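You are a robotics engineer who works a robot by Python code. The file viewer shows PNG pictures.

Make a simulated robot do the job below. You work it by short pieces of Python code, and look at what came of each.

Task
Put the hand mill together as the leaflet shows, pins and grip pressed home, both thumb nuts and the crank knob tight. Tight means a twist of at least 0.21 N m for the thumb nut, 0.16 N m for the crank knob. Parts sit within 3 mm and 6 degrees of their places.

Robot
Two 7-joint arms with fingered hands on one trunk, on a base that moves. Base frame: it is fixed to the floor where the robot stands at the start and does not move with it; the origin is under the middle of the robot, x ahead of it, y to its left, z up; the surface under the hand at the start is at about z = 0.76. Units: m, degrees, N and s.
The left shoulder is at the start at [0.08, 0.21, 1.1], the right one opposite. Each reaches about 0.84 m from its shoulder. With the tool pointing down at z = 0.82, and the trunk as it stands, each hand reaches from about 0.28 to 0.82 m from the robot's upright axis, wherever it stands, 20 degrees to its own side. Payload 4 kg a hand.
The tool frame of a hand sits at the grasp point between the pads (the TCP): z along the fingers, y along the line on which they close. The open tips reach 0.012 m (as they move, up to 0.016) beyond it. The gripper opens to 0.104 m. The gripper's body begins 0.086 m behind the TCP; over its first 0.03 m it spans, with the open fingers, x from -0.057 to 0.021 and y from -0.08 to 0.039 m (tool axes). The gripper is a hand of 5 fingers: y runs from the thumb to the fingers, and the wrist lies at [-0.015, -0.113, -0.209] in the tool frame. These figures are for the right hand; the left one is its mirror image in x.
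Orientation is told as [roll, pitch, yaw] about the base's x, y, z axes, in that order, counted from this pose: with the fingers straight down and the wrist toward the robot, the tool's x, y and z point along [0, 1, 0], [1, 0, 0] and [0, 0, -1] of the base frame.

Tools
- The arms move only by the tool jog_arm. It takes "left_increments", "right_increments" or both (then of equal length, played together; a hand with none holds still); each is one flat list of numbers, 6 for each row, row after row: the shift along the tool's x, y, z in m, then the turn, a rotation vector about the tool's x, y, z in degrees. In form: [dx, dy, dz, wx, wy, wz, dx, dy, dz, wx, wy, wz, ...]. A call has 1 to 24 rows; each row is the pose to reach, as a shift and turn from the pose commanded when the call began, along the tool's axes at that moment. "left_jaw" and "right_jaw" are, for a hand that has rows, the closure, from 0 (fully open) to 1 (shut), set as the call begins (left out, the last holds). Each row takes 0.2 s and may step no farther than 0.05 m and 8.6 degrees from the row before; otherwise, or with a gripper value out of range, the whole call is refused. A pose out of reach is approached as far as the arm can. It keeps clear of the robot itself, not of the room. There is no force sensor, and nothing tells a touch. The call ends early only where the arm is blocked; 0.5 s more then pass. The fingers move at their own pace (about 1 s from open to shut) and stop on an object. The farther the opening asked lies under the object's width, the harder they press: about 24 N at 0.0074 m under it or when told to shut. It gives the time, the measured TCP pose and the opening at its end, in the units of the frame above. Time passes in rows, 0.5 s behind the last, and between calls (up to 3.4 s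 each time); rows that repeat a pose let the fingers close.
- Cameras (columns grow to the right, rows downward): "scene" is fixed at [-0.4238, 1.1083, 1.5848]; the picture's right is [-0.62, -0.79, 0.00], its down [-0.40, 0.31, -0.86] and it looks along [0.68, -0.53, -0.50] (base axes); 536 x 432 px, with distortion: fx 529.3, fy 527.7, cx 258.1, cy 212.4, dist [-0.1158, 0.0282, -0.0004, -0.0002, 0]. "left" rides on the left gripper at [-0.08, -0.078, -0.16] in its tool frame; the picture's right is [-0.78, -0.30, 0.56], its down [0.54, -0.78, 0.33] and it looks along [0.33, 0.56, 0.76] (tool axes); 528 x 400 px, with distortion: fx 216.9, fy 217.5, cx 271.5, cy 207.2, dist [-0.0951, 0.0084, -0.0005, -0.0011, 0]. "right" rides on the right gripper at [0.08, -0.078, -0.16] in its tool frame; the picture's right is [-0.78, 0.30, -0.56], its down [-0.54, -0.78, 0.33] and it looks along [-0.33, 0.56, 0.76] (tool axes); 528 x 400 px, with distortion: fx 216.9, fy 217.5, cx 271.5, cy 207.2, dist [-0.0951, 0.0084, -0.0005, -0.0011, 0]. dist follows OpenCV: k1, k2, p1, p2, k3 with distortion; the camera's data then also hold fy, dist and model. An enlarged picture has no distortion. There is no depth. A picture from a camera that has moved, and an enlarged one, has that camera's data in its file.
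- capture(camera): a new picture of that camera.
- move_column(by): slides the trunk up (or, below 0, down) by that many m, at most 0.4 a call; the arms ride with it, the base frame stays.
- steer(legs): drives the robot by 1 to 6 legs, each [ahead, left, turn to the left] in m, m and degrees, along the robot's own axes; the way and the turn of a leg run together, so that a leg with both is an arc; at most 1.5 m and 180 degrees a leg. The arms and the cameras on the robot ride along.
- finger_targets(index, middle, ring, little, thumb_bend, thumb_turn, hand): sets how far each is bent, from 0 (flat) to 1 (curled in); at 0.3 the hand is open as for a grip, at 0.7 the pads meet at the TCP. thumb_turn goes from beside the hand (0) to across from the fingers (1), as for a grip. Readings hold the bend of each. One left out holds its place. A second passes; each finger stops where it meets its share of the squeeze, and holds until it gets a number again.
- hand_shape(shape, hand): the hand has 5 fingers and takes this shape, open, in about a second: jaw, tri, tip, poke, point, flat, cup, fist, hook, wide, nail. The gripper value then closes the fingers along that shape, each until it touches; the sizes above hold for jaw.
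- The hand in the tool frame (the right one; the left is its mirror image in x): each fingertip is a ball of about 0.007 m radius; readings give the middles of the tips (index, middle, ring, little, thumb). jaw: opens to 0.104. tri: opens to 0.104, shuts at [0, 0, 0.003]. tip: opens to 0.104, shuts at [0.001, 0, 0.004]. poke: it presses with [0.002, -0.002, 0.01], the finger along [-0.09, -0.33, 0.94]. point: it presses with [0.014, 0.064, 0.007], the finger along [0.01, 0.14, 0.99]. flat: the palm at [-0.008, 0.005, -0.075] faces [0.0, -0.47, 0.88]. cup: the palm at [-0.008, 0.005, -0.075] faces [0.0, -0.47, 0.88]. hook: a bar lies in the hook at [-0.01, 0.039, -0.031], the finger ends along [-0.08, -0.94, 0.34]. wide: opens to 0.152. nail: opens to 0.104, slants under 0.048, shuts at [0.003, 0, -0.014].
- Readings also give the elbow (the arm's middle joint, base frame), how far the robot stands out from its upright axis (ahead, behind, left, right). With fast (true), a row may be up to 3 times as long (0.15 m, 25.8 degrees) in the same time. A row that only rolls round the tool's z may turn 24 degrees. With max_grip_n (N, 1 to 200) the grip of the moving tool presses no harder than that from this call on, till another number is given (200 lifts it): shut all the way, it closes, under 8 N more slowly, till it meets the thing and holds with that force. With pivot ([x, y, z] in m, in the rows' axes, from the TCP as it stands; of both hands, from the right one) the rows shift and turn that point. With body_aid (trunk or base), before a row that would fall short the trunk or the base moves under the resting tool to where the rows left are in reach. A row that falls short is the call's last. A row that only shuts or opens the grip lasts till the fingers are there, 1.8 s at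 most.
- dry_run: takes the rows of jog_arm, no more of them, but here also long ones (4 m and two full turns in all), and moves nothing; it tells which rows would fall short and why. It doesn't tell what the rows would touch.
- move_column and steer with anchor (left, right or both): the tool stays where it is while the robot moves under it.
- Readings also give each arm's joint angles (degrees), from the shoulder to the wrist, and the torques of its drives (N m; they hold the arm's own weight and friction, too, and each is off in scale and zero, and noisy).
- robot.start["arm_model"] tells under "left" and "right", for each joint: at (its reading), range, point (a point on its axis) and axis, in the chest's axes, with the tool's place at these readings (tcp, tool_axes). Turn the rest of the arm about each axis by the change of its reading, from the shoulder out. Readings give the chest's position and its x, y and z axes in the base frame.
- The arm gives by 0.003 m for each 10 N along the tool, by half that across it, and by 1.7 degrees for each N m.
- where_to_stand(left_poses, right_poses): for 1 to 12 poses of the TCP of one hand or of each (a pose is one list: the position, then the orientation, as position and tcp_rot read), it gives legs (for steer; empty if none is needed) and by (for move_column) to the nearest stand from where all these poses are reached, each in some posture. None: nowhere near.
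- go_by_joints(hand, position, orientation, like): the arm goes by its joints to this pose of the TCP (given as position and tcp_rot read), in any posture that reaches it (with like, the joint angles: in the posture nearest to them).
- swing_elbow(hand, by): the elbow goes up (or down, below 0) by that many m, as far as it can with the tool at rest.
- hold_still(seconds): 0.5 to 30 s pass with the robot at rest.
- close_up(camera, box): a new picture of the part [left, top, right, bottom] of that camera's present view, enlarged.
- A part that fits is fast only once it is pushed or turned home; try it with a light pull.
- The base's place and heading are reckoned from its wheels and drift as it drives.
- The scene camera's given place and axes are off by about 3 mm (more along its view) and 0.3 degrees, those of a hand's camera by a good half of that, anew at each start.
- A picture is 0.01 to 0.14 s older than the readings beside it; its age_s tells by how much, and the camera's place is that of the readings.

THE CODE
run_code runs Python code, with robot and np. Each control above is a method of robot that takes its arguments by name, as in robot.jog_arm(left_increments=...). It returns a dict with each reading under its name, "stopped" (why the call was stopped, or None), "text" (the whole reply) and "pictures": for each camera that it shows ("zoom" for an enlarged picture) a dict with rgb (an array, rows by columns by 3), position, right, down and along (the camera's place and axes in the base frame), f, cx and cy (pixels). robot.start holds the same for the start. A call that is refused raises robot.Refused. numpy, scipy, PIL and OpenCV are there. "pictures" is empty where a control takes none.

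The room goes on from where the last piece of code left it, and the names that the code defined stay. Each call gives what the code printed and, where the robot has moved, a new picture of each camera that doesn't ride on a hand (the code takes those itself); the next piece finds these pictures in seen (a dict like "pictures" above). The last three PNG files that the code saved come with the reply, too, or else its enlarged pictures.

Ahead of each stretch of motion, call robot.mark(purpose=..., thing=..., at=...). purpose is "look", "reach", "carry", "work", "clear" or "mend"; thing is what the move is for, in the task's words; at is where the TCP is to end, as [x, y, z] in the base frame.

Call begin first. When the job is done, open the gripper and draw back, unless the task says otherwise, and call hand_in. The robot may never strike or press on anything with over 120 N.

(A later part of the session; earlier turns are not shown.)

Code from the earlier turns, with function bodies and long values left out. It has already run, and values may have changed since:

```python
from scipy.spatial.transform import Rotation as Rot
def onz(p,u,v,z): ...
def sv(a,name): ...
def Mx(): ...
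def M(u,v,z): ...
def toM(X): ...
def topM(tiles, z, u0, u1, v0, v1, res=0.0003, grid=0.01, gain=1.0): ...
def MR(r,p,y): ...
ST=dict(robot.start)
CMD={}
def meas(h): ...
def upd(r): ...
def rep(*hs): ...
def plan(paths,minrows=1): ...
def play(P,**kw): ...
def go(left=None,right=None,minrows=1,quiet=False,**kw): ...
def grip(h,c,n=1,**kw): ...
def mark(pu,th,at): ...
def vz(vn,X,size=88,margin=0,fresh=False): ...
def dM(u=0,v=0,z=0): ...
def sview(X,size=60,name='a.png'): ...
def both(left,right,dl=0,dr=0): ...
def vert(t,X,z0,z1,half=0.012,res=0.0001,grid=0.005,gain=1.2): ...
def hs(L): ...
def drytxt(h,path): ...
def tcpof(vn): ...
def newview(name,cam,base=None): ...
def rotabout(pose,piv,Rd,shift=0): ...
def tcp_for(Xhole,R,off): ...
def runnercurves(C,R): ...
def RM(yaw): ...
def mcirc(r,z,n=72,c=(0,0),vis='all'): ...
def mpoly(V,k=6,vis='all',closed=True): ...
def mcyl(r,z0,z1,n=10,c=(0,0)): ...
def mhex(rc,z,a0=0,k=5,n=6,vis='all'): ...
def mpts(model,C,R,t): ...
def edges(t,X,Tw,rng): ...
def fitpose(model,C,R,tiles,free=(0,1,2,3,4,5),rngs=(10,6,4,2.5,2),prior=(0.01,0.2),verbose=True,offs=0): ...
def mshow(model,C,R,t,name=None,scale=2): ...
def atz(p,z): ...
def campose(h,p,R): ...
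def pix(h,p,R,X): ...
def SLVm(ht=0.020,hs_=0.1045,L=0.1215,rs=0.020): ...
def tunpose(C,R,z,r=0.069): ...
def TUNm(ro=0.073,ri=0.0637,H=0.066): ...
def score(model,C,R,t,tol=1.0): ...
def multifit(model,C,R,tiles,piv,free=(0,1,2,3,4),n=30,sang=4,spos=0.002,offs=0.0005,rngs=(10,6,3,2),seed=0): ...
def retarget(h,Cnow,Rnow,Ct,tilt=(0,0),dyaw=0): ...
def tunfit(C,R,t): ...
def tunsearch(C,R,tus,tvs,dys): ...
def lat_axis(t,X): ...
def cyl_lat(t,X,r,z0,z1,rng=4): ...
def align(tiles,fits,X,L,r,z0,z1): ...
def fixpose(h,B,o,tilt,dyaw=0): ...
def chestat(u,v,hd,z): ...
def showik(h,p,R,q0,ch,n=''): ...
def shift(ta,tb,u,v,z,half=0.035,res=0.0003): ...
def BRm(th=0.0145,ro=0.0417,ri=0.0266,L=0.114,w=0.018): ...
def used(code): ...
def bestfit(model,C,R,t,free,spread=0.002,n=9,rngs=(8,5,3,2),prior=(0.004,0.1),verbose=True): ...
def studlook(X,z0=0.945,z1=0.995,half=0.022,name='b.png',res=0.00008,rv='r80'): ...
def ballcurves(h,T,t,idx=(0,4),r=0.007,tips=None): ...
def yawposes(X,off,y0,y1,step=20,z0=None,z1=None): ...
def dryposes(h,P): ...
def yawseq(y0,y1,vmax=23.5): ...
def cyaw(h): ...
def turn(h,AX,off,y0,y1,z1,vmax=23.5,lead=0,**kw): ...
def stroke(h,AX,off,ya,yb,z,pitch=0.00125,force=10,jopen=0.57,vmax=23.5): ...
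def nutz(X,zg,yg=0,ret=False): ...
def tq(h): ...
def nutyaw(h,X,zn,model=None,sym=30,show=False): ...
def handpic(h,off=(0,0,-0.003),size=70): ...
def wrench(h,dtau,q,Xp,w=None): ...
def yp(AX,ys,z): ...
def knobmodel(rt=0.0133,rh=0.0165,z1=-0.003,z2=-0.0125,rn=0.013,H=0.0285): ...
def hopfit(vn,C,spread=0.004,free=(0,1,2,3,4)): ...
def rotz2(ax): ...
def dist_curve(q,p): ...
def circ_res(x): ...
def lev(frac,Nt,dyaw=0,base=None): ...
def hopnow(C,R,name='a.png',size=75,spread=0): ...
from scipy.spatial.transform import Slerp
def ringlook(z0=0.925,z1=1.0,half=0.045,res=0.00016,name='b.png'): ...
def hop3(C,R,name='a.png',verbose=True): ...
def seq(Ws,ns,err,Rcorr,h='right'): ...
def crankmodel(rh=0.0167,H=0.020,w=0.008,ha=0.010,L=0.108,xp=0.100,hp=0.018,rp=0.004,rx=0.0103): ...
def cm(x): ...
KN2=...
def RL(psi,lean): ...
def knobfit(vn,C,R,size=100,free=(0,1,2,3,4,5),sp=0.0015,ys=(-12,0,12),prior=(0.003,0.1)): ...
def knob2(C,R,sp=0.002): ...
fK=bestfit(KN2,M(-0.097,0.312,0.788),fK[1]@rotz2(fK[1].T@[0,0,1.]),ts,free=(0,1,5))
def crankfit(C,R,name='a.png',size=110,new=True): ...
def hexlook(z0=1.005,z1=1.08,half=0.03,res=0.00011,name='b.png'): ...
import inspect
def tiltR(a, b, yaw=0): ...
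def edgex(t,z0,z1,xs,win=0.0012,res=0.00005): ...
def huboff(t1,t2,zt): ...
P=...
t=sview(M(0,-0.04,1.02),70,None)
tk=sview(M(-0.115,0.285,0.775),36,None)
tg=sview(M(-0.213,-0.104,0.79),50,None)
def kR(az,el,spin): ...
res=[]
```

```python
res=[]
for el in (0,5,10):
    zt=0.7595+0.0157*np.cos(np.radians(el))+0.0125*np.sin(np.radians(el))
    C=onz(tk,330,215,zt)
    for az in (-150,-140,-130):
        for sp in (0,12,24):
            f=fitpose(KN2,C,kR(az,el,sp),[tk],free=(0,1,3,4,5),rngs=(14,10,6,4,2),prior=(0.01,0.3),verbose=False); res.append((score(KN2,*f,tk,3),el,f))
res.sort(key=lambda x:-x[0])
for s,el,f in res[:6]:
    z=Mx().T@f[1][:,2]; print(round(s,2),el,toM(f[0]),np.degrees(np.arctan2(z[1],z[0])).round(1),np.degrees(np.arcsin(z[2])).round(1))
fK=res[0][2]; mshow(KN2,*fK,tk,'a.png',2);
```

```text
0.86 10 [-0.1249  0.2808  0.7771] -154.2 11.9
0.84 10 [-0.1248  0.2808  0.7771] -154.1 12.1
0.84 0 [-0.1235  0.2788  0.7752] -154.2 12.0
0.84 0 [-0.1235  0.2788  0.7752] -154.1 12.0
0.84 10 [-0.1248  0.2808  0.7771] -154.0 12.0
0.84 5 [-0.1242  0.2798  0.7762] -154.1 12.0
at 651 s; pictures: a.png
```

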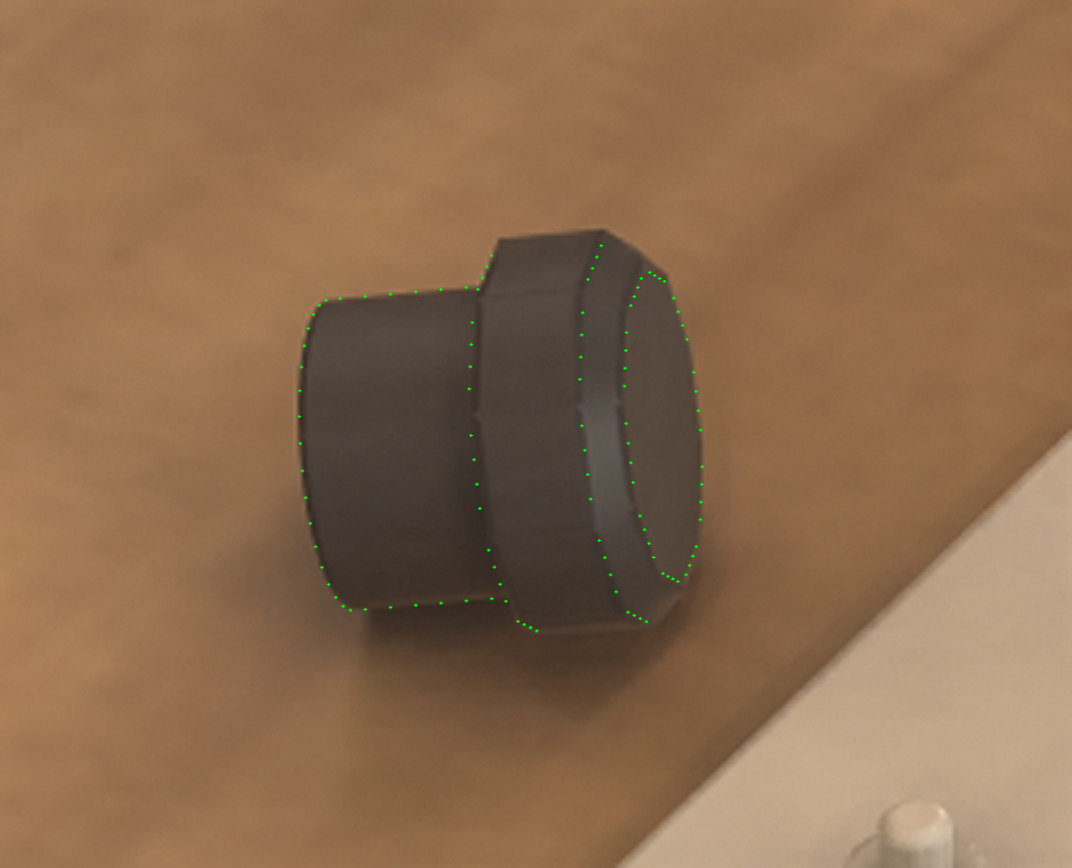

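```python
fK=(M(-0.1252,0.2813,0.7776),res[0][2][1]); ax=fK[1][:,2]
Rk=RL(-64,46); pk=tcp_for(fK[0]-0.0075*ax,Rk,np.array([0.0003,-0.001,0.0035]))
print(toM(pk),'axis in tool',Rk.T@ax,'cam',toM(pk+Rk@[-0.08,-0.078,-0.16]))
LP=[(pk+[0,0,0.04],Rk)]
print('L',drytxt('left',LP+[(pk,Rk)]))
pr,Rr=CMD['right']
RP=[(pr+[0,0,0.03],Rr,0.02),(M(-0.06,-0.045,1.075),MR(0,-5,12)),(M(-0.14,-0.10,1.03),MR(0,-12,30)),(M(-0.175,-0.125,0.975),MR(0,-15,40))]
print('R',drytxt('right',RP))
```

```text
[-0.1206  0.2824  0.7783] axis in tool [-0.5309 -0.0027 -0.8475] cam [-0.3082  0.2777  0.8319]
L every row is in reach
R right hand would fall short: row 8, 9 (row 8: the arm would meet the robot's body; short by 0.013 m and 2.0 degrees; the last pose is in reach with the trunk moved by -0.1 m; with body_aid the robot looks for a place from which the rows are in reach)
at 651 s; pictures: scene
```

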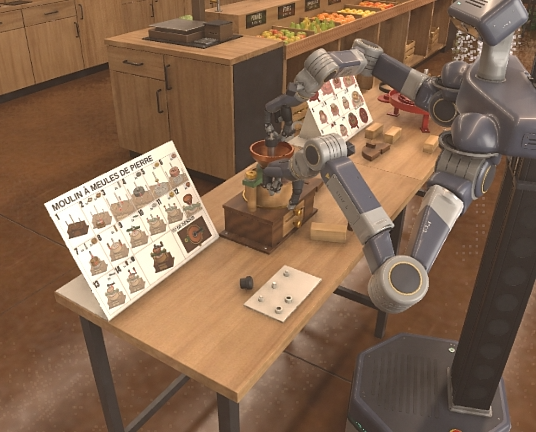

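```python
for tgt,Rh in [(M(-0.14,-0.14,0.97),MR(0,-12,35)),(M(-0.15,-0.15,0.95),MR(0,-8,40)),(M(-0.14,-0.16,0.96),MR(0,-12,45)),(M(-0.16,-0.13,0.94),MR(0,-5,50))]:
    RP=[(pr+[0,0,0.03],Rr,0.02),(M(-0.07,-0.055,1.07),MR(0,-4,12)),(tgt,Rh)]
    print(toM(tgt),drytxt('right',RP))
    for yaw in (40,60):
        print('    grip',yaw,drytxt('right',RP+[(M(-0.213,-0.104,0.87),MR(0,0,yaw)),(M(-0.213,-0.104,0.81),MR(0,0,yaw))]))
```

```text
[-0.14 -0.14  0.97] every row is in reach
    grip 40 every row is in reach
    grip 60 every row is in reach
[-0.15 -0.15  0.95] every row is in reach
    grip 40 every row is in reach
    grip 60 every row is in reach
[-0.14 -0.16  0.96] every row is in reach
    grip 40 right hand would fall short: row 9, 10, 11, 12, 13 (row 9: the arm would meet the robot's body; short by 0.007 m and 1.0 degrees; another posture of the arm reaches the last pose; with body_aid the robot looks for a place from which the rows are in reach)
    grip 60 every row is in reach
[-0.16 -0.13  0.94] every row is in reach
    grip 40 every row is in reach
    grip 60 every row is in reach
at 651 s; pictures: scene
```

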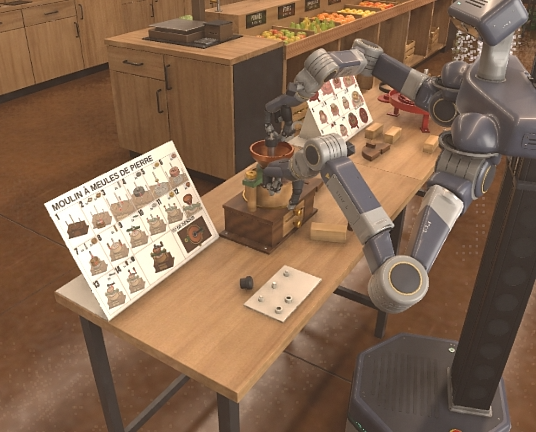

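```python
RP=[(pr+[0,0,0.035],Rr,0.02,0.02),(M(-0.075,-0.045,1.07),MR(0,-4,10)),(M(-0.14,-0.14,0.98),MR(0,-12,35))]
print(drytxt('right',RP))
mark('clear','crank',RP[-1][0])
r=robot.jog_arm(right_increments=[0.0]*6,right_jaw=0.5); upd(r); print(ST['right_width'])
mark('reach','crank knob',LP[0][0])
Pb=both(LP,RP); print(len(Pb['left']))
play(Pb); rep()
t1=sview(M(0,-0.05,1.03),75,'b.png')
newview('lk','left'); f,im=knobfit('lk',*fK,size=90,free=(0,1,2,3,4,5),sp=0.002); sv(im,'a.png')
```

```text
every row is in reach
0.0522
10
left M [-0.1221  0.2838  0.8184] rpyM [ 46.    0.1 -64.1] errM mm [-1.5  1.4  0.1] deg [ 0.1  0.  -0. ] w 0.0488 tri [0.51, 0.51, 0.95, 0.96, 0.51, 1.0]
    q [82.8, 46.9, -85.3, 99.3, 78.1, -51.2, -97.0] tau [0.23, 8.84, 3.63, 5.14, 0.65, 0.46, -0.18]
right M [-0.1403 -0.1422  0.9793] rpyM [  0.3 -12.1  35. ] errM mm [-0.3 -2.2 -0.7] deg [0.3 0.1 0.1] w 0.0522 tri [0.5, 0.5, 0.95, 0.96, 0.5, 1.0]
    q [63.2, 88.2, -72.3, 143.0, 59.2, -79.4, 64.2] tau [-2.33, 6.16, 5.71, 0.7, -0.62, 0.17, -0.07]
t 654.8 stopped None chest [0.1453, -0.0367, 1.1179]
fit C [-0.1304  0.2823  0.7787] tilt(u,v)deg [-62.88 -22.96] yaw -120.5 inl [0.65]
   top in tool [-0.0321 -0.0027  0.0203] axis [-0.5041 -0.037  -0.8628]
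at 655 s; pictures: scene, b.png, a.png
```

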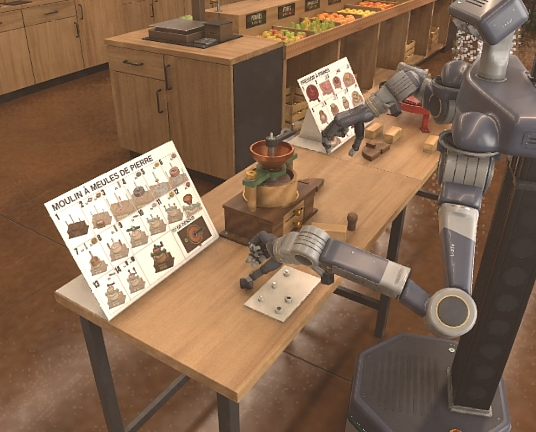

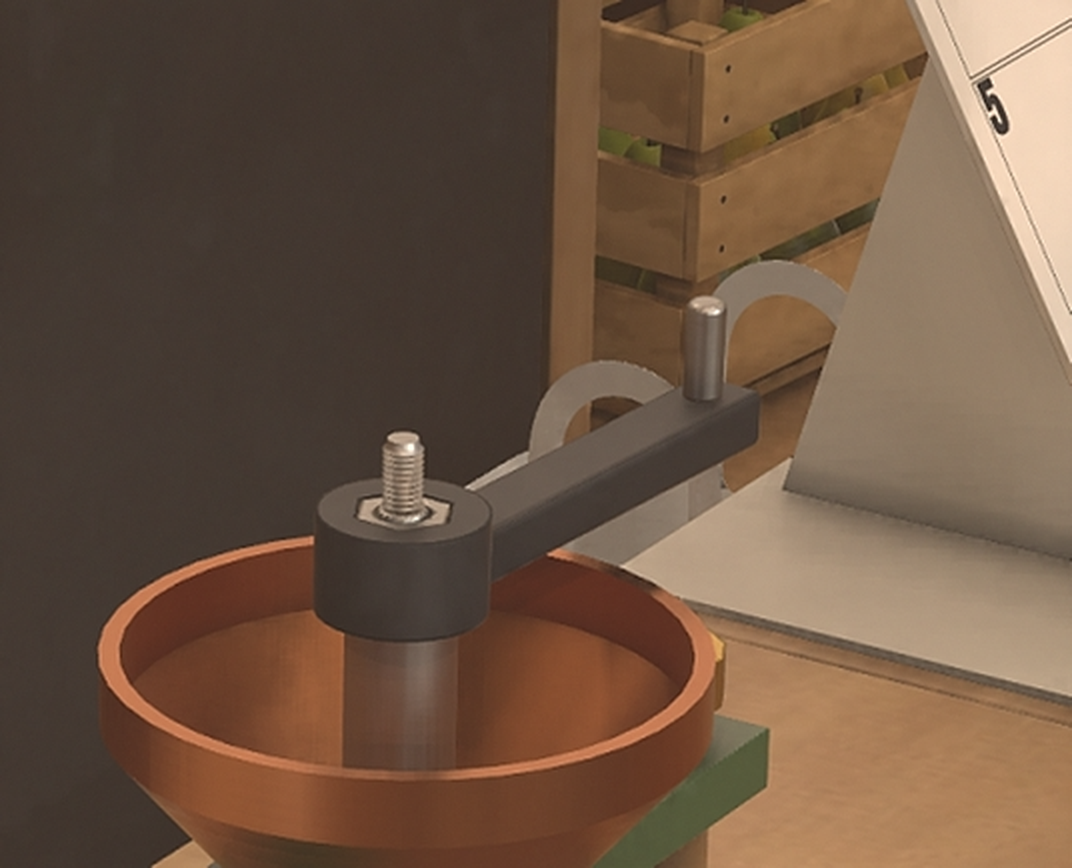

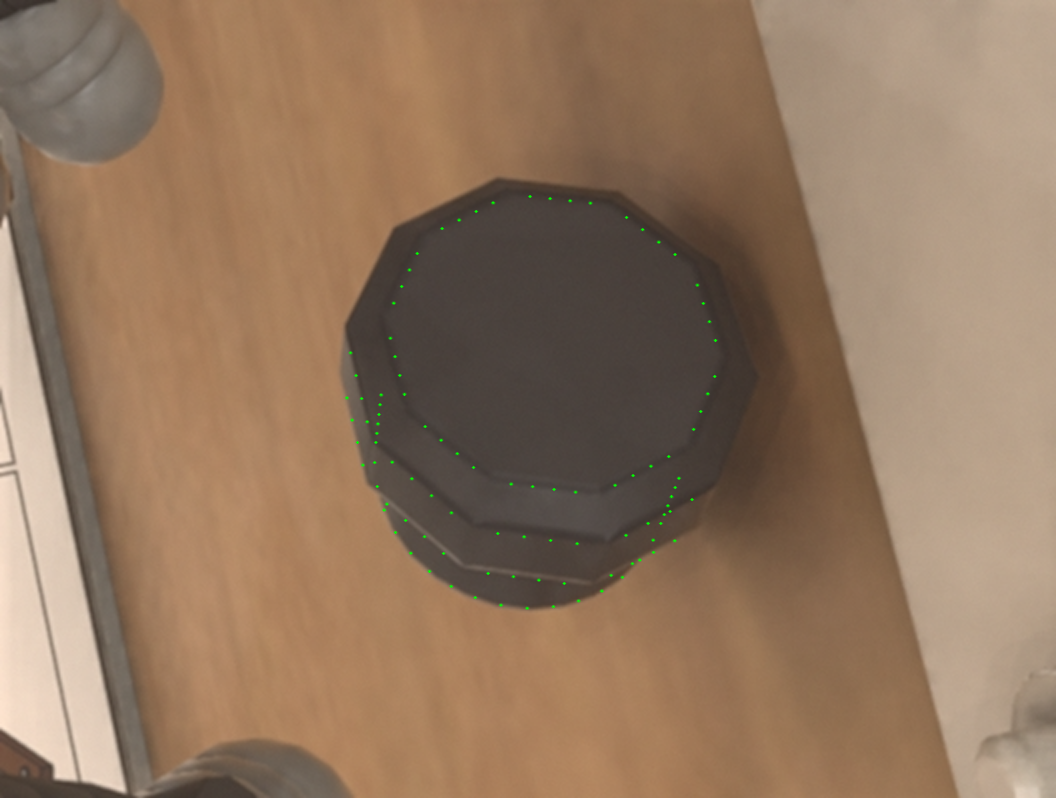

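```python
f2=knob2(M(-0.126,0.2815,0.7776),fK[1],0.0015)
T=tcpof('lk'); print('pic tcp',toM(T[0]))
t=vz('lk',f[0],90,fresh=True); o=t['position']; d=f[0]-o; X=o+d*(0.7776-o[2])/d[2]; print('hand ray at z',toM(X),'in tool',T[1].T@(X-T[0]))
p,Rt=meas('left'); print('scene in tool',Rt.T@(fK[0]-p))
```

```text
fit C [-0.1258  0.2815  0.7777] tilt(u,v)deg [-61.54 -25.3 ] yaw -115.6 inl [0.37, 0.48] offs [[-0.5, 0.1, -0.1], [0.5, -0.0, 0.1]]
   top in tool [-0.0323  0.0005  0.0252] axis [-0.5273 -0.0008 -0.8497]
pic tcp [-0.1222  0.2831  0.8158]
hand ray at z [-0.1283  0.2824  0.7776] in tool [-0.0315 -0.0018  0.0224]
scene in tool [-0.0321  0.001   0.0255]
at 655 s; pictures: a.png
```

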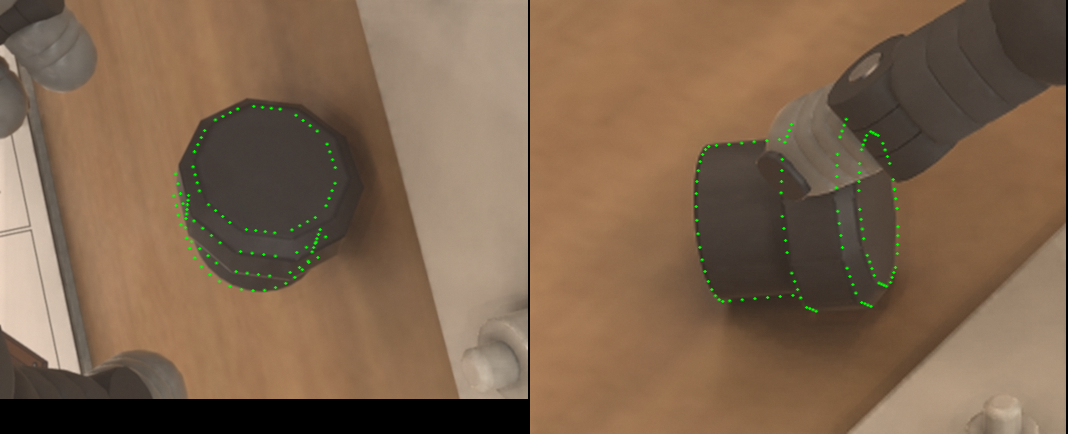

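```python
mark('reach','crank knob',pk)
go(left=[(pk+dM(0.0005,-0.0005,0),Rk,0.015)],quiet=True)
grip('left',1.0,max_grip_n=12)
newview('lk','left'); p,Rt=meas('left'); f,im=knobfit('lk',p+Rt@[-0.003,-0.001,-0.003],fK[1],size=90,sp=0.002); sv(hs([im[::2,::2],sview(fK[0],40,None)['rgb']]),'a.png')
```

```text
left M [-0.1202  0.2841  0.7779] rpyM [ 46.    0.2 -64. ] errM mm [-0.1  2.2 -0.4] deg [ 0.2  0.1 -0. ] w 0.0289 tri [0.62, 0.6, 0.95, 0.96, 0.56, 1.0]
    q [84.1, 42.4, -88.1, 94.9, 77.8, -48.7, -103.7] tau [0.88, 7.54, 3.24, 5.15, 0.8, 0.57, -0.25]
t 657.2 stopped None chest [0.1453, -0.0369, 1.1179]
    tips [[-0.0085, 0.0173, 0.0044], [0.0089, 0.0196, 0.004], [0.0242, -0.0066, -0.0549], [0.035, -0.0079, -0.0625], [0.0, -0.027, 0.0026]]
fit C [-0.1307  0.2846  0.7795] tilt(u,v)deg [-62.36 -24.27] yaw -120.9 inl [0.53]
   top in tool [-0.0041 -0.0053 -0.0071] axis [-0.5229 -0.0169 -0.8522]
at 657 s; pictures: scene, a.png
```

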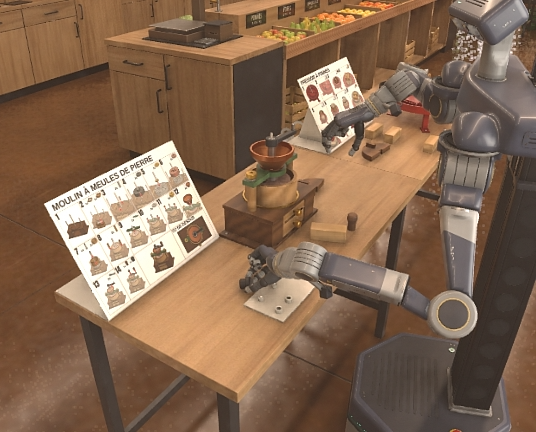

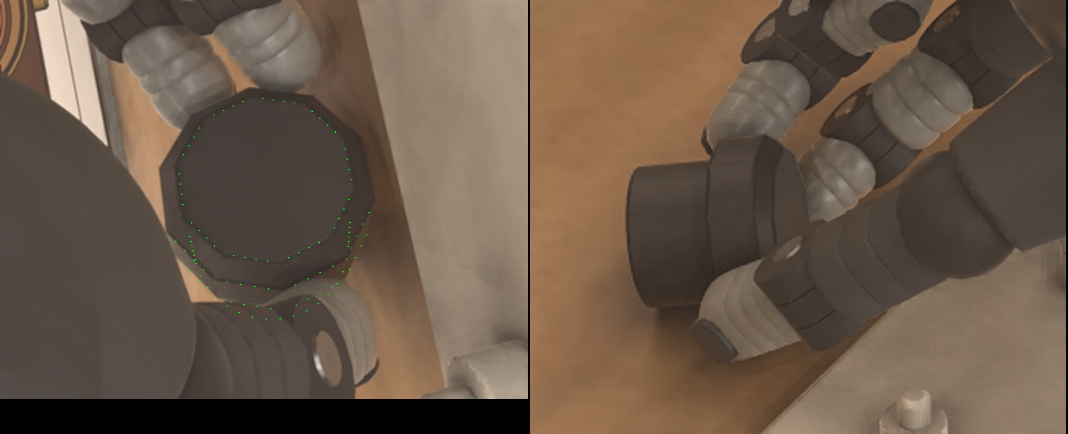

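```python
kT=np.array([-0.003,-0.003,-0.004]); kA=np.array([-0.51,0.0,-0.86]); kA/=np.linalg.norm(kA)
def kpose(top,psi,kT,kA):
    R=MR(0,0,psi); a=R@kA; v=np.cross(a,[0,0,1.]); R=Rot.from_rotvec(v/np.linalg.norm(v)*np.arccos(a[2])).as_matrix()@R
    return top-R@kT,R
p0,Rc=CMD['left']
for psi in (-30,-15,0):
    ph,Rh=kpose(M(0,0,1.088),psi,kT,kA); sl=Slerp([0,1],Rot.from_matrix([Rc,Rh]))
    LP=[(p0+[0,0,0.035],Rc,0.012,0.015),(M(-0.11,0.21,0.99),sl(0.55).as_matrix(),0.04),(M(-0.045,0.07,1.105),sl(0.97).as_matrix(),0.04),(ph,Rh,0.02)]
    print(psi,drytxt('left',LP+[(ph-[0,0,0.03],Rh)]),len(plan({'left':LP})['left'])); showik('left',ph,Rh,None,None)
    print('   cam',toM(ph+Rh@[-0.08,-0.078,-0.16]))
```

```text
-30 every row is in reach 20
    [ 12.  89. -52.  54.  98. -84.   4.] 0.0 elbow [-0.28  0.25  1.1 ] wrist [-0.04  0.16  1.25]
   cam [-0.0583  0.0491  1.2615]
-15 every row is in reach 21
    [ 17.  87. -54.  68.  89. -78.  25.] 0.0 elbow [-0.3   0.27  1.09] wrist [-0.08  0.15  1.25]
   cam [-0.069   0.0323  1.2615]
0 every row is in reach 22
    [ 20.  87. -57.  78.  78. -75.  46.] 0.0 elbow [-0.31  0.29  1.09] wrist [-0.11  0.12  1.25]
   cam [-0.075   0.0133  1.2615]
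at 657 s; pictures: scene
```

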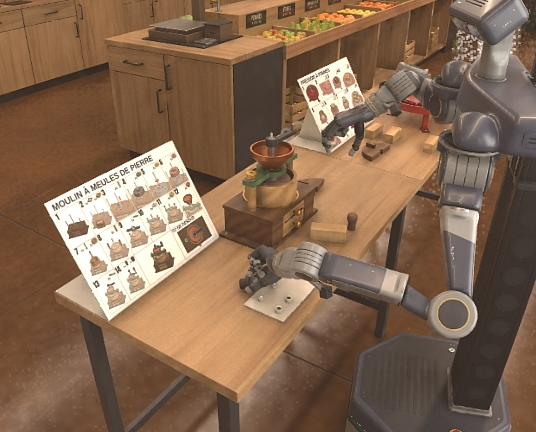

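```python
ph,Rh=kpose(M(0,0,1.088),0,kT,kA); sl=Slerp([0,1],Rot.from_matrix([Rc,Rh]))
mark('carry','crank knob',ph)
go(left=[(p0+[0,0,0.04],Rc,0.012)]); print(ST['left_fingertips'])
p,Rt=meas('left'); f2=knob2(p+Rt@kT,fK[1],0.002)
```

```text
left M [-0.12    0.2834  0.8173] rpyM [ 46.    0.2 -64. ] errM mm [ 0.1  1.5 -1. ] deg [ 0.2  0.1 -0. ] w 0.0259 tri [0.62, 0.61, 1.0, 1.0, 0.58, 1.0]
    q [82.2, 46.9, -85.1, 99.2, 77.8, -51.1, -96.5] tau [1.5, 7.47, 3.28, 4.98, 0.69, 0.71, -0.31]
t 658.5 stopped None chest [0.1453, -0.0368, 1.1179]
[[-0.0079, 0.0167, 0.0035], [0.0098, 0.0195, 0.0039], [0.0242, -0.0053, -0.0641], [0.0356, -0.0073, -0.0693], [0.0001, -0.0235, 0.003]]
fit C [-0.1235  0.2811  0.8184] tilt(u,v)deg [-57.87 -26.72] yaw -91.6 inl [0.26, 0.46] offs [[-4.8, 0.2, 1.6], [0.3, 0.3, -0.4]]
   top in tool [-0.0021  0.0005 -0.0037] axis [-0.4612  0.0328 -0.8867]
at 658 s; pictures: scene, a.png
```

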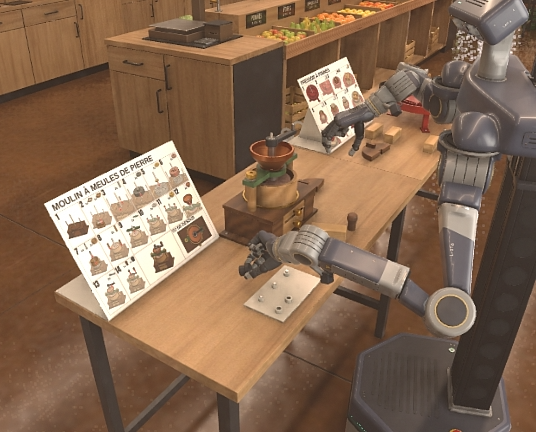

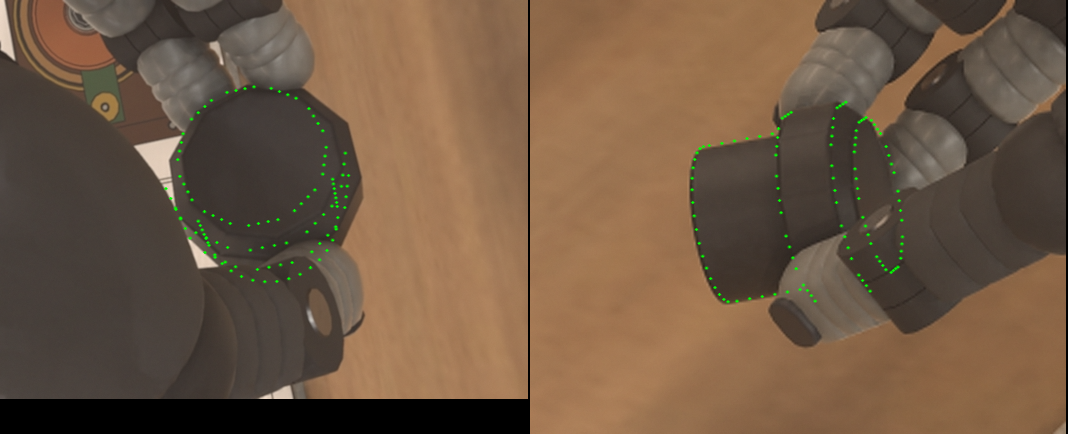

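```python
kT=np.array([-0.002,-0.001,-0.0035]); kA=np.array([-0.465,0.03,-0.885]); kA/=np.linalg.norm(kA)
ph,Rh=kpose(M(0,0,1.086),0,kT,kA); sl=Slerp([0,1],Rot.from_matrix([Rc,Rh]))
LP=[(M(-0.11,0.21,0.99),sl(0.55).as_matrix(),0.042),(M(-0.045,0.07,1.10),sl(0.97).as_matrix(),0.042),(ph,Rh,0.02)]
go(left=LP); print(ST['left_fingertips'])
def klook(z0=1.02,z1=1.095,half=0.03,res=0.00011,name='b.png',X0=None,size=70):
    X0=M(0,0,0) if X0 is None else X0
    newview('rh','right'); X=np.array([X0[0],X0[1],(z0+z1)/2])
    t1=vz('rh',X,size,fresh=True); t2=sview(X,40,None)
    print('e',[(lat_axis(t,X)@Mx())[:2].round(2) for t in (t1,t2)])
    sv(hs([vert(t,X0,z0,z1,half,res,0.005,1.6) for t in (t1,t2)]),name); return t1,t2
t1,t2=klook()
```

```text
left M [ 0.0016 -0.0001  1.0807] rpyM [-27.6  -1.8   0.3] errM mm [ 0.5 -0.3 -1.3] deg [ 0.1 -0.1 -0.1] w 0.0259 tri [0.62, 0.61, 1.0, 1.0, 0.58, 1.0]
    q [20.9, 91.2, -61.0, 80.7, 78.7, -72.8, 48.6] tau [1.2, 13.32, 5.1, 0.97, 0.08, 0.57, -0.33]
t 663.2 stopped None chest [0.147, -0.0371, 1.1142]
[[-0.0091, 0.0169, 0.0047], [0.0098, 0.0195, 0.0039], [0.0245, -0.0052, -0.0663], [0.0371, -0.0059, -0.0703], [0.0005, -0.0229, 0.0034]]
e [array([ 0.45, -0.89]), array([-0.85, -0.53])]
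at 663 s; pictures: scene, b.png
```

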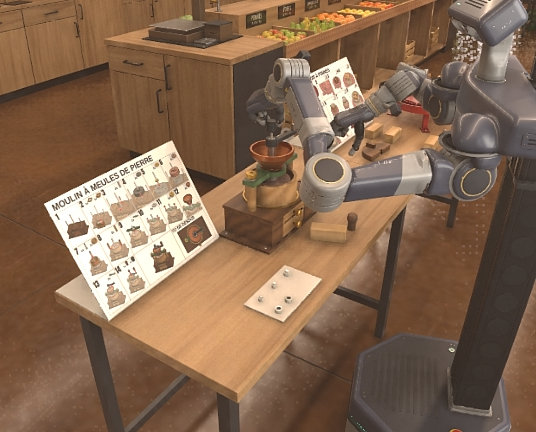

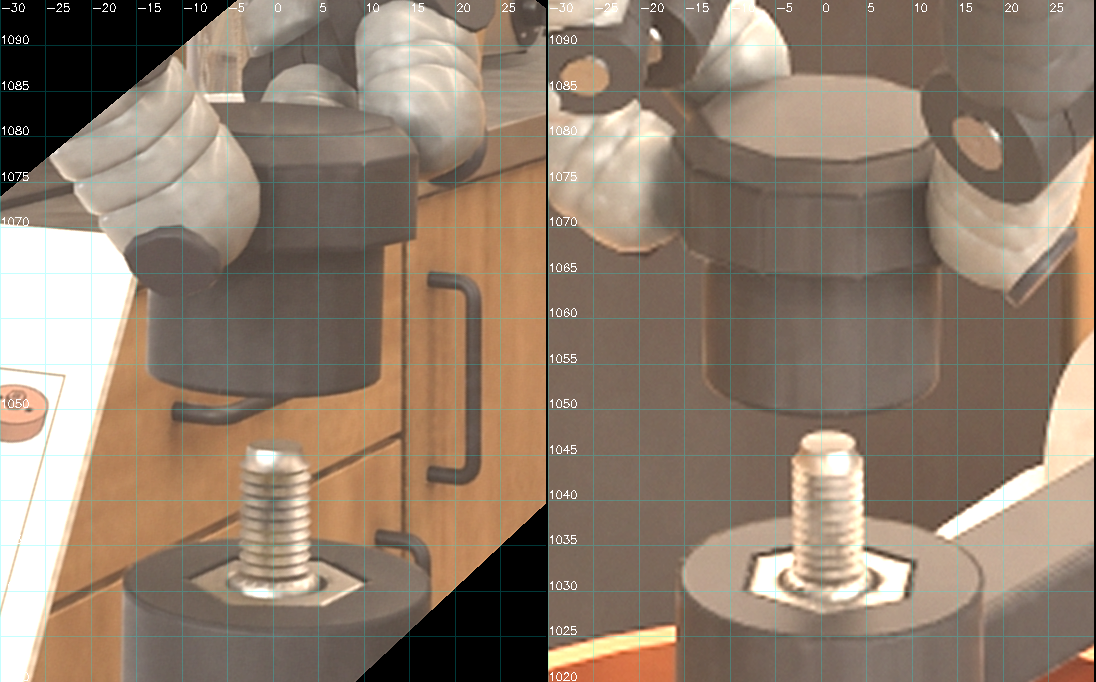

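```python
kb=M(0.0001,0.0014,1.0542)
W1=rotabout(CMD['left'],kb,tiltR(0,1.4,0),dM(-0.0002,-0.0015,-0.004)); W2=(W1[0]+[0,0,-0.003],W1[1])
play({'left':seq([W1,W2],[2,1],0,np.eye(3),'left')}); rep('left')
t1,t2=klook(1.02,1.085,0.028,0.0001)
```

```text
left M [ 0.002  -0.0007  1.0727] rpyM [-28.8  -1.4   0.2] errM mm [ 1.1  0.  -2.3] deg [ 0.3  0.3 -0.2] w 0.0259 tri [0.62, 0.61, 1.0, 1.0, 0.58, 1.0]
    q [21.3, 89.8, -61.1, 81.1, 78.7, -72.1, 48.6] tau [1.22, 13.55, 4.48, 1.29, -0.07, 0.82, -0.17]
t 664.2 stopped None chest [0.147, -0.0371, 1.1142]
e [array([ 0.45, -0.89]), array([-0.85, -0.53])]
at 664 s; pictures: scene, b.png
```

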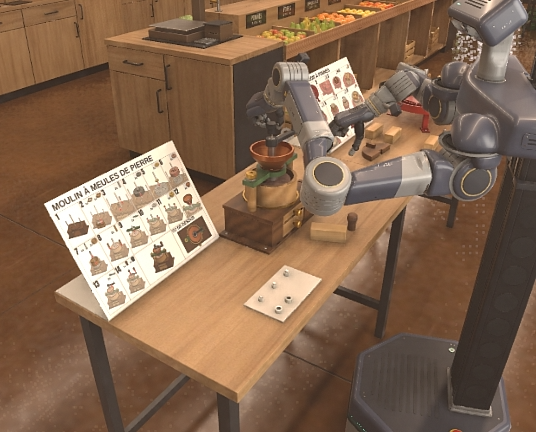

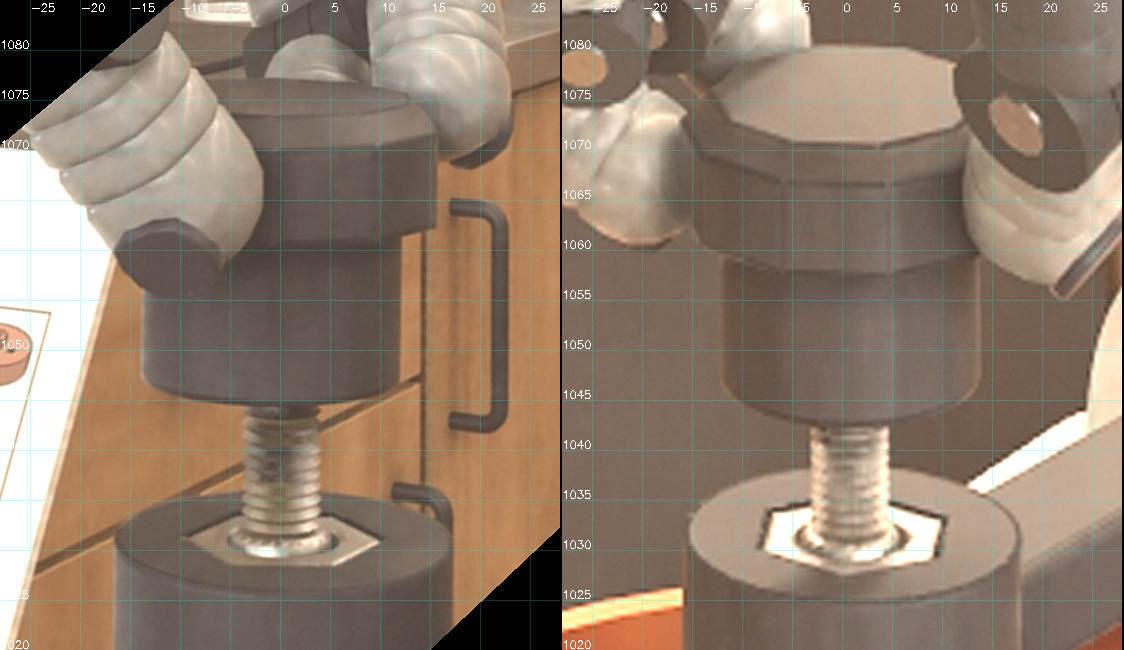

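```python
W1=(CMD['left'][0]+dM(0.0006,-0.0012,-0.0005),CMD['left'][1]); W2=(W1[0]+[0,0,-0.0055],W1[1])
play({'left':seq([W1,W2],[1,3],0,np.eye(3),'left')}); rep('left'); print(ST['left_fingertips'])
t1,t2=klook(1.02,1.085,0.028,0.0001)
```

```text
left M [ 0.0014 -0.002   1.0677] rpyM [-28.6  -1.4   0.4] errM mm [-0.1 -0.1 -1.3] deg [ 0.5  0.3 -0.1] w 0.0268 tri [0.63, 0.61, 1.0, 1.0, 0.58, 1.0]
    q [21.5, 89.0, -61.4, 81.8, 78.0, -71.6, 48.8] tau [0.9, 13.13, 4.67, 1.38, 0.19, 0.6, -0.31]
t 665.2 stopped None chest [0.1471, -0.037, 1.1142]
[[-0.0089, 0.0167, 0.0026], [0.0098, 0.0195, 0.0039], [0.0245, -0.0052, -0.0663], [0.0371, -0.0059, -0.0703], [0.0011, -0.0238, 0.0029]]
e [array([ 0.45, -0.89]), array([-0.85, -0.53])]
at 665 s; pictures: scene, b.png
```

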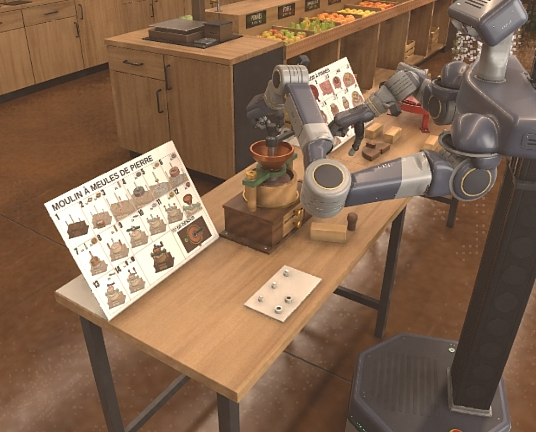

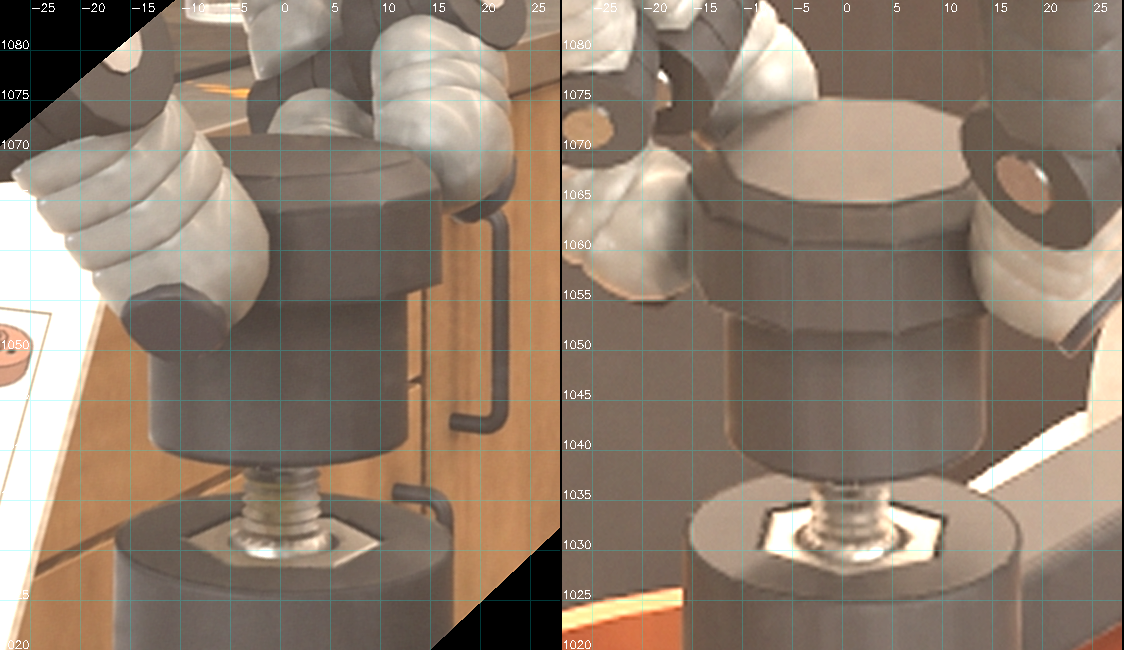

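```python
W2=(CMD['left'][0]+dM(0.0003,0.0001,-0.0075),CMD['left'][1])
play({'left':seq([W2],[4],0,np.eye(3),'left')}); rep('left'); print(ST['left_fingertips'])
t1,t2=klook(1.02,1.085,0.028,0.0001)
```

```text
left M [0.0019 0.0005 1.062 ] rpyM [-28.7  -1.7   0.4] errM mm [0.  2.3 0.5] deg [ 0.4  0.  -0.1] w 0.027 tri [0.63, 0.61, 1.0, 1.0, 0.57, 1.0]
    q [21.7, 88.2, -61.7, 82.1, 77.4, -71.0, 48.7] tau [0.66, 11.16, 2.77, 0.92, 0.17, -0.2, -0.47]
t 666.3 stopped None chest [0.1467, -0.0373, 1.1144]
[[-0.0089, 0.0167, 0.0026], [0.0098, 0.0195, 0.0039], [0.0245, -0.0052, -0.0663], [0.0371, -0.0059, -0.0703], [-0.0002, -0.0229, 0.0028]]
e [array([ 0.45, -0.89]), array([-0.85, -0.53])]
at 666 s; pictures: scene, b.png
```

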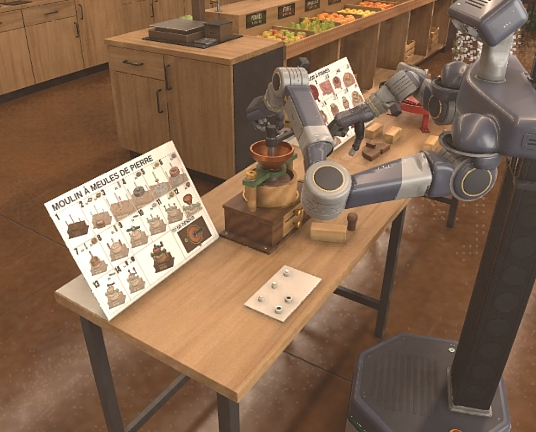

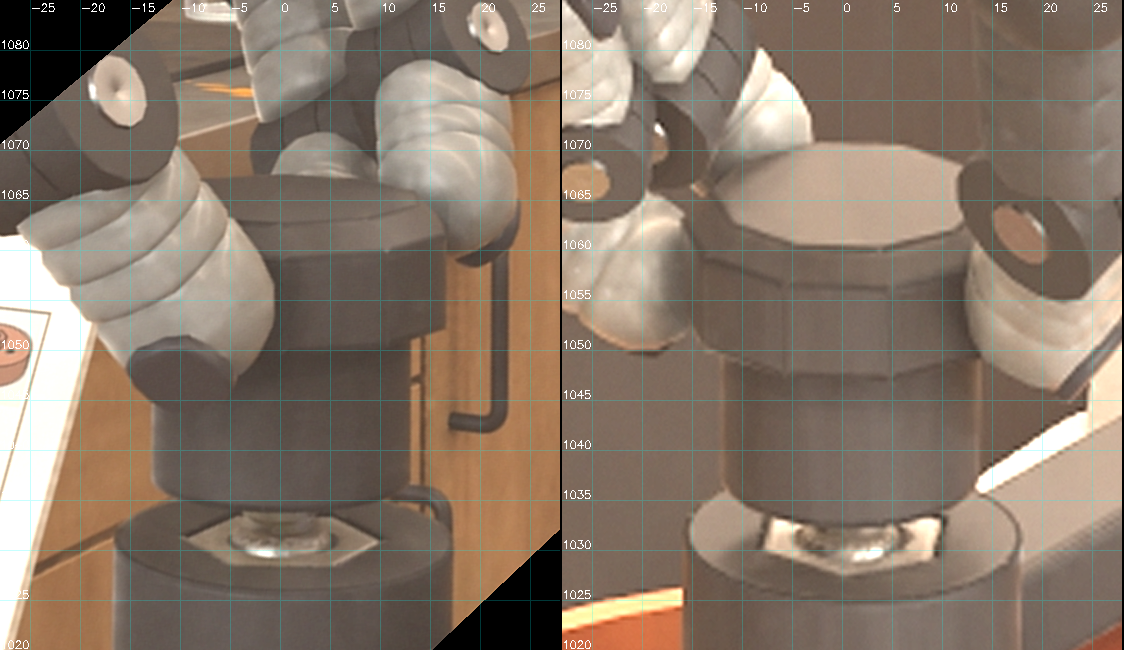

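```python
AXk=M(0.0005,-0.0007,0); offk=np.array([0.0012,-0.0015,-0.0057]); zk=1.0598
def kvert(y,z): R=MR(0,0,y); a=AXk.copy(); a[2]=z; return (a-R@offk*[1,1,0],R)
Wv=kvert(12,zk+0.001); P=seq([Wv],[4],0,np.eye(3),'left')
P2=[kvert(y,zk) for y in (30,52,66,70)]
print(dryposes('left',P+P2+[kvert(y,zk) for y in (45,20,-5,-30,-55,-80,-95,-100)]))
mark('work','crank knob',P2[-1][0])
r=robot.jog_arm(left_increments=[0.0]*6,left_jaw=0.52); upd(r); print(ST['left_width'])
play({'left':P+P2}); rep('left')
t1,t2=klook(1.02,1.085,0.04,0.00014); sv(handpic('left',(0,0,-0.005),90),'a.png')
```

```text
every row is in reach
0.0496
left M [0.0033 0.001  1.058 ] rpyM [ 0.   0.  70.2] errM mm [ 1.1  0.7 -1.8] deg [0.  0.  0.3] w 0.0496 tri [0.51, 0.51, 0.95, 0.96, 0.51, 1.0]
    q [-15.7, 107.5, -88.5, 47.5, 65.1, -115.8, 103.5] tau [0.89, 15.45, 2.2, -0.52, -0.61, -0.4, -0.29]
t 669.9 stopped None chest [0.1461, -0.0365, 1.1169]
e [array([ 0.46, -0.89]), array([-0.85, -0.53])]
at 670 s; pictures: scene, b.png, a.png
```

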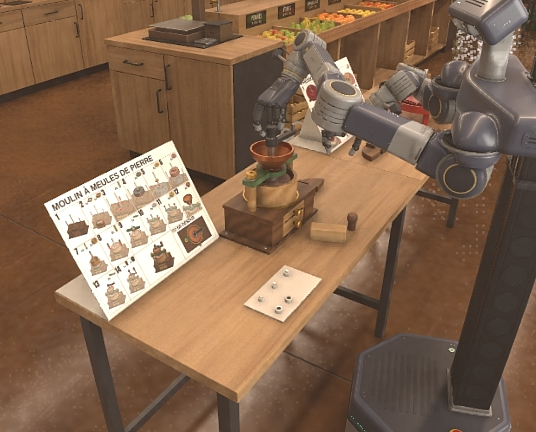

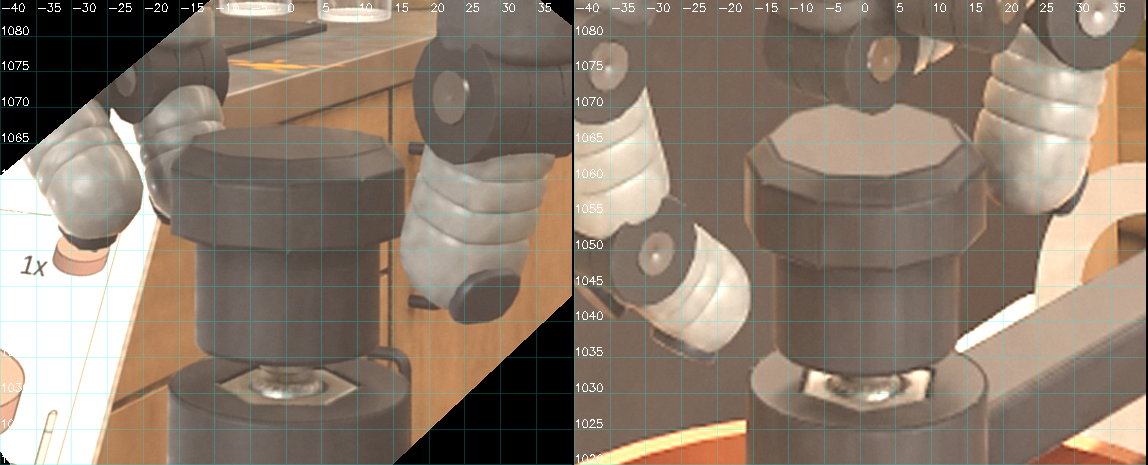

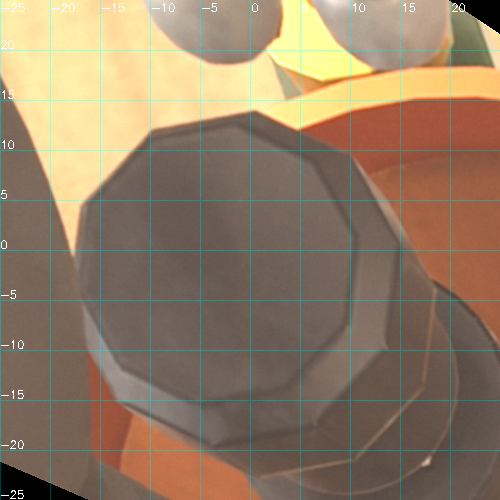

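```python
def kz(t2=None):
    t=sview(M(0,0,1.055),26,None); f=bestfit(KN2,M(0.0004,-0.0004,kz.z),MR(0,0,0)@np.diag([1,-1,-1.])@Rot.from_euler('z',kz.y,degrees=True).as_matrix(),t,(2,5),spread=0,verbose=False); return f
P=[CMD['left']]+[kvert(y,z) for y,z in ((68,zk-0.002),(58,zk-0.003),(38,zk-0.003),(15,zk-0.0031),(-8,zk-0.0032),(-31,zk-0.0033),(-54,zk-0.0034),(-76,zk-0.0035),(-90,zk-0.0035),(-95,zk-0.0036))]
play({'left':P},left_jaw=1.0,max_grip_n=10); rep('left'); print(ST['left_fingertips'])
t1,t2=klook(1.02,1.085,0.028,0.0001)
```

```text
left M [-0.0011 -0.0032  1.0554] rpyM [ -0.3   0.1 -94.8] errM mm [-0.3 -1.1 -0.8] deg [0.1 0.3 0.2] w 0.0254 tri [0.63, 0.62, 1.0, 1.0, 0.57, 1.0]
    q [-3.3, 98.6, -60.8, 29.5, 105.9, -103.1, -71.2] tau [1.19, 18.08, 2.89, 1.21, 0.7, 0.62, -0.43]
t 673.5 stopped None chest [0.1452, -0.0362, 1.1137]
[[-0.0089, 0.0156, 0.0037], [0.0093, 0.0178, 0.0035], [0.0257, -0.004, -0.0668], [0.0378, -0.0066, -0.0712], [-0.0016, -0.0237, 0.0026]]
e [array([ 0.45, -0.89]), array([-0.85, -0.53])]
at 674 s; pictures: scene, b.png
```

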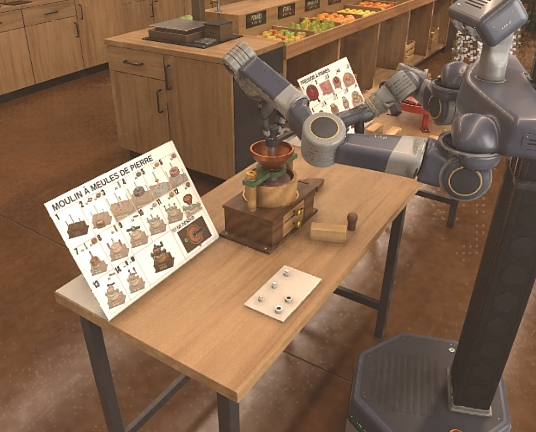

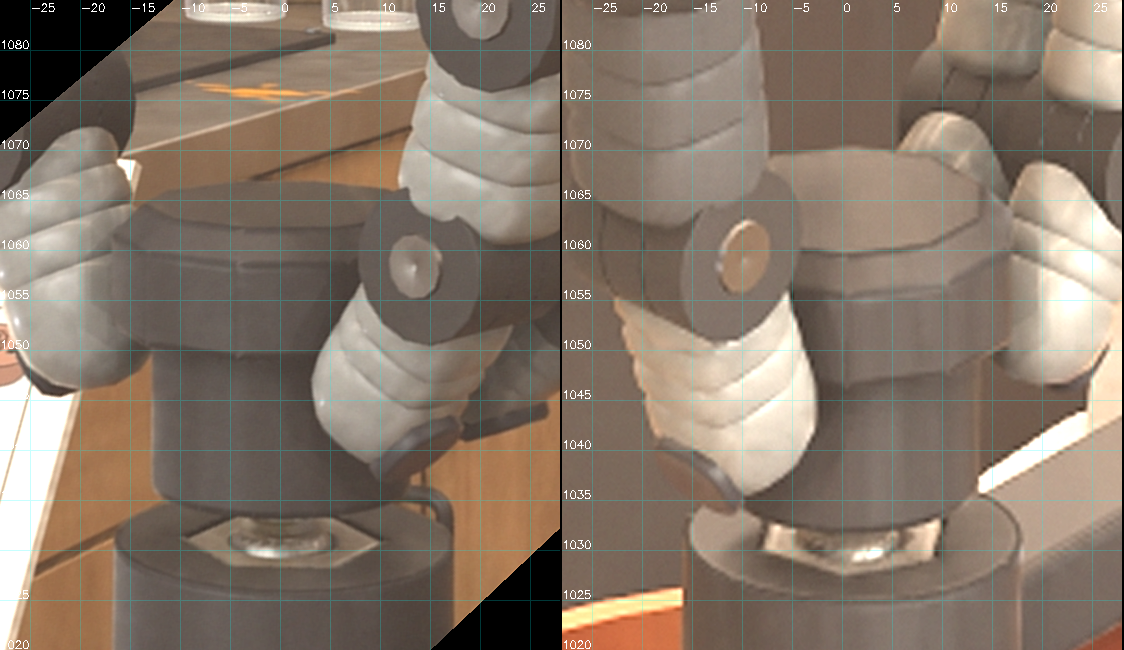

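```python
zc=1.0602
for i in range(5):
    r=stroke('left',AXk,offk,70,-95,zc,force=10,jopen=0.53); zc-=0.00057
    if r['stopped']: break
t1,t2=klook(1.02,1.085,0.028,0.0001)
```

```text
t 679.8 z 1.0599 err [-0.5  1.2  0.3] yaw -95.3 w 0.0248 tau [0.46, 1.35, -0.57] tips [[-0.0089, 0.0167], [0.0089, 0.0196], [-0.0021, -0.023]]
t 686.2 z 1.0575 err [-0.3  0.1 -1.6] yaw -95.0 w 0.0253 tau [0.79, 0.62, -0.45] tips [[-0.0084, 0.0173], [0.0088, 0.018], [-0.0016, -0.0226]]
t 692.9 z 1.0565 err [-0.  -0.1 -2. ] yaw -95.2 w 0.024 tau [0.66, 1.06, -0.4] tips [[-0.0092, 0.0168], [0.0082, 0.019], [-0.0009, -0.0232]]
t 699.8 z 1.0561 err [-1.1 -0.3 -1.8] yaw -95.0 w 0.0251 tau [0.68, 0.76, -0.49] tips [[-0.0093, 0.0181], [0.0076, 0.0187], [-0.0015, -0.0234]]
t 706.8 z 1.0557 err [-0.1  1.5 -1.6] yaw -94.8 w 0.0239 tau [0.76, 0.66, -0.43] tips [[-0.0085, 0.0161], [0.0089, 0.0184], [-0.0005, -0.0233]]
e [array([ 0.45, -0.89]), array([-0.85, -0.53])]
at 707 s; pictures: scene, b.png
```

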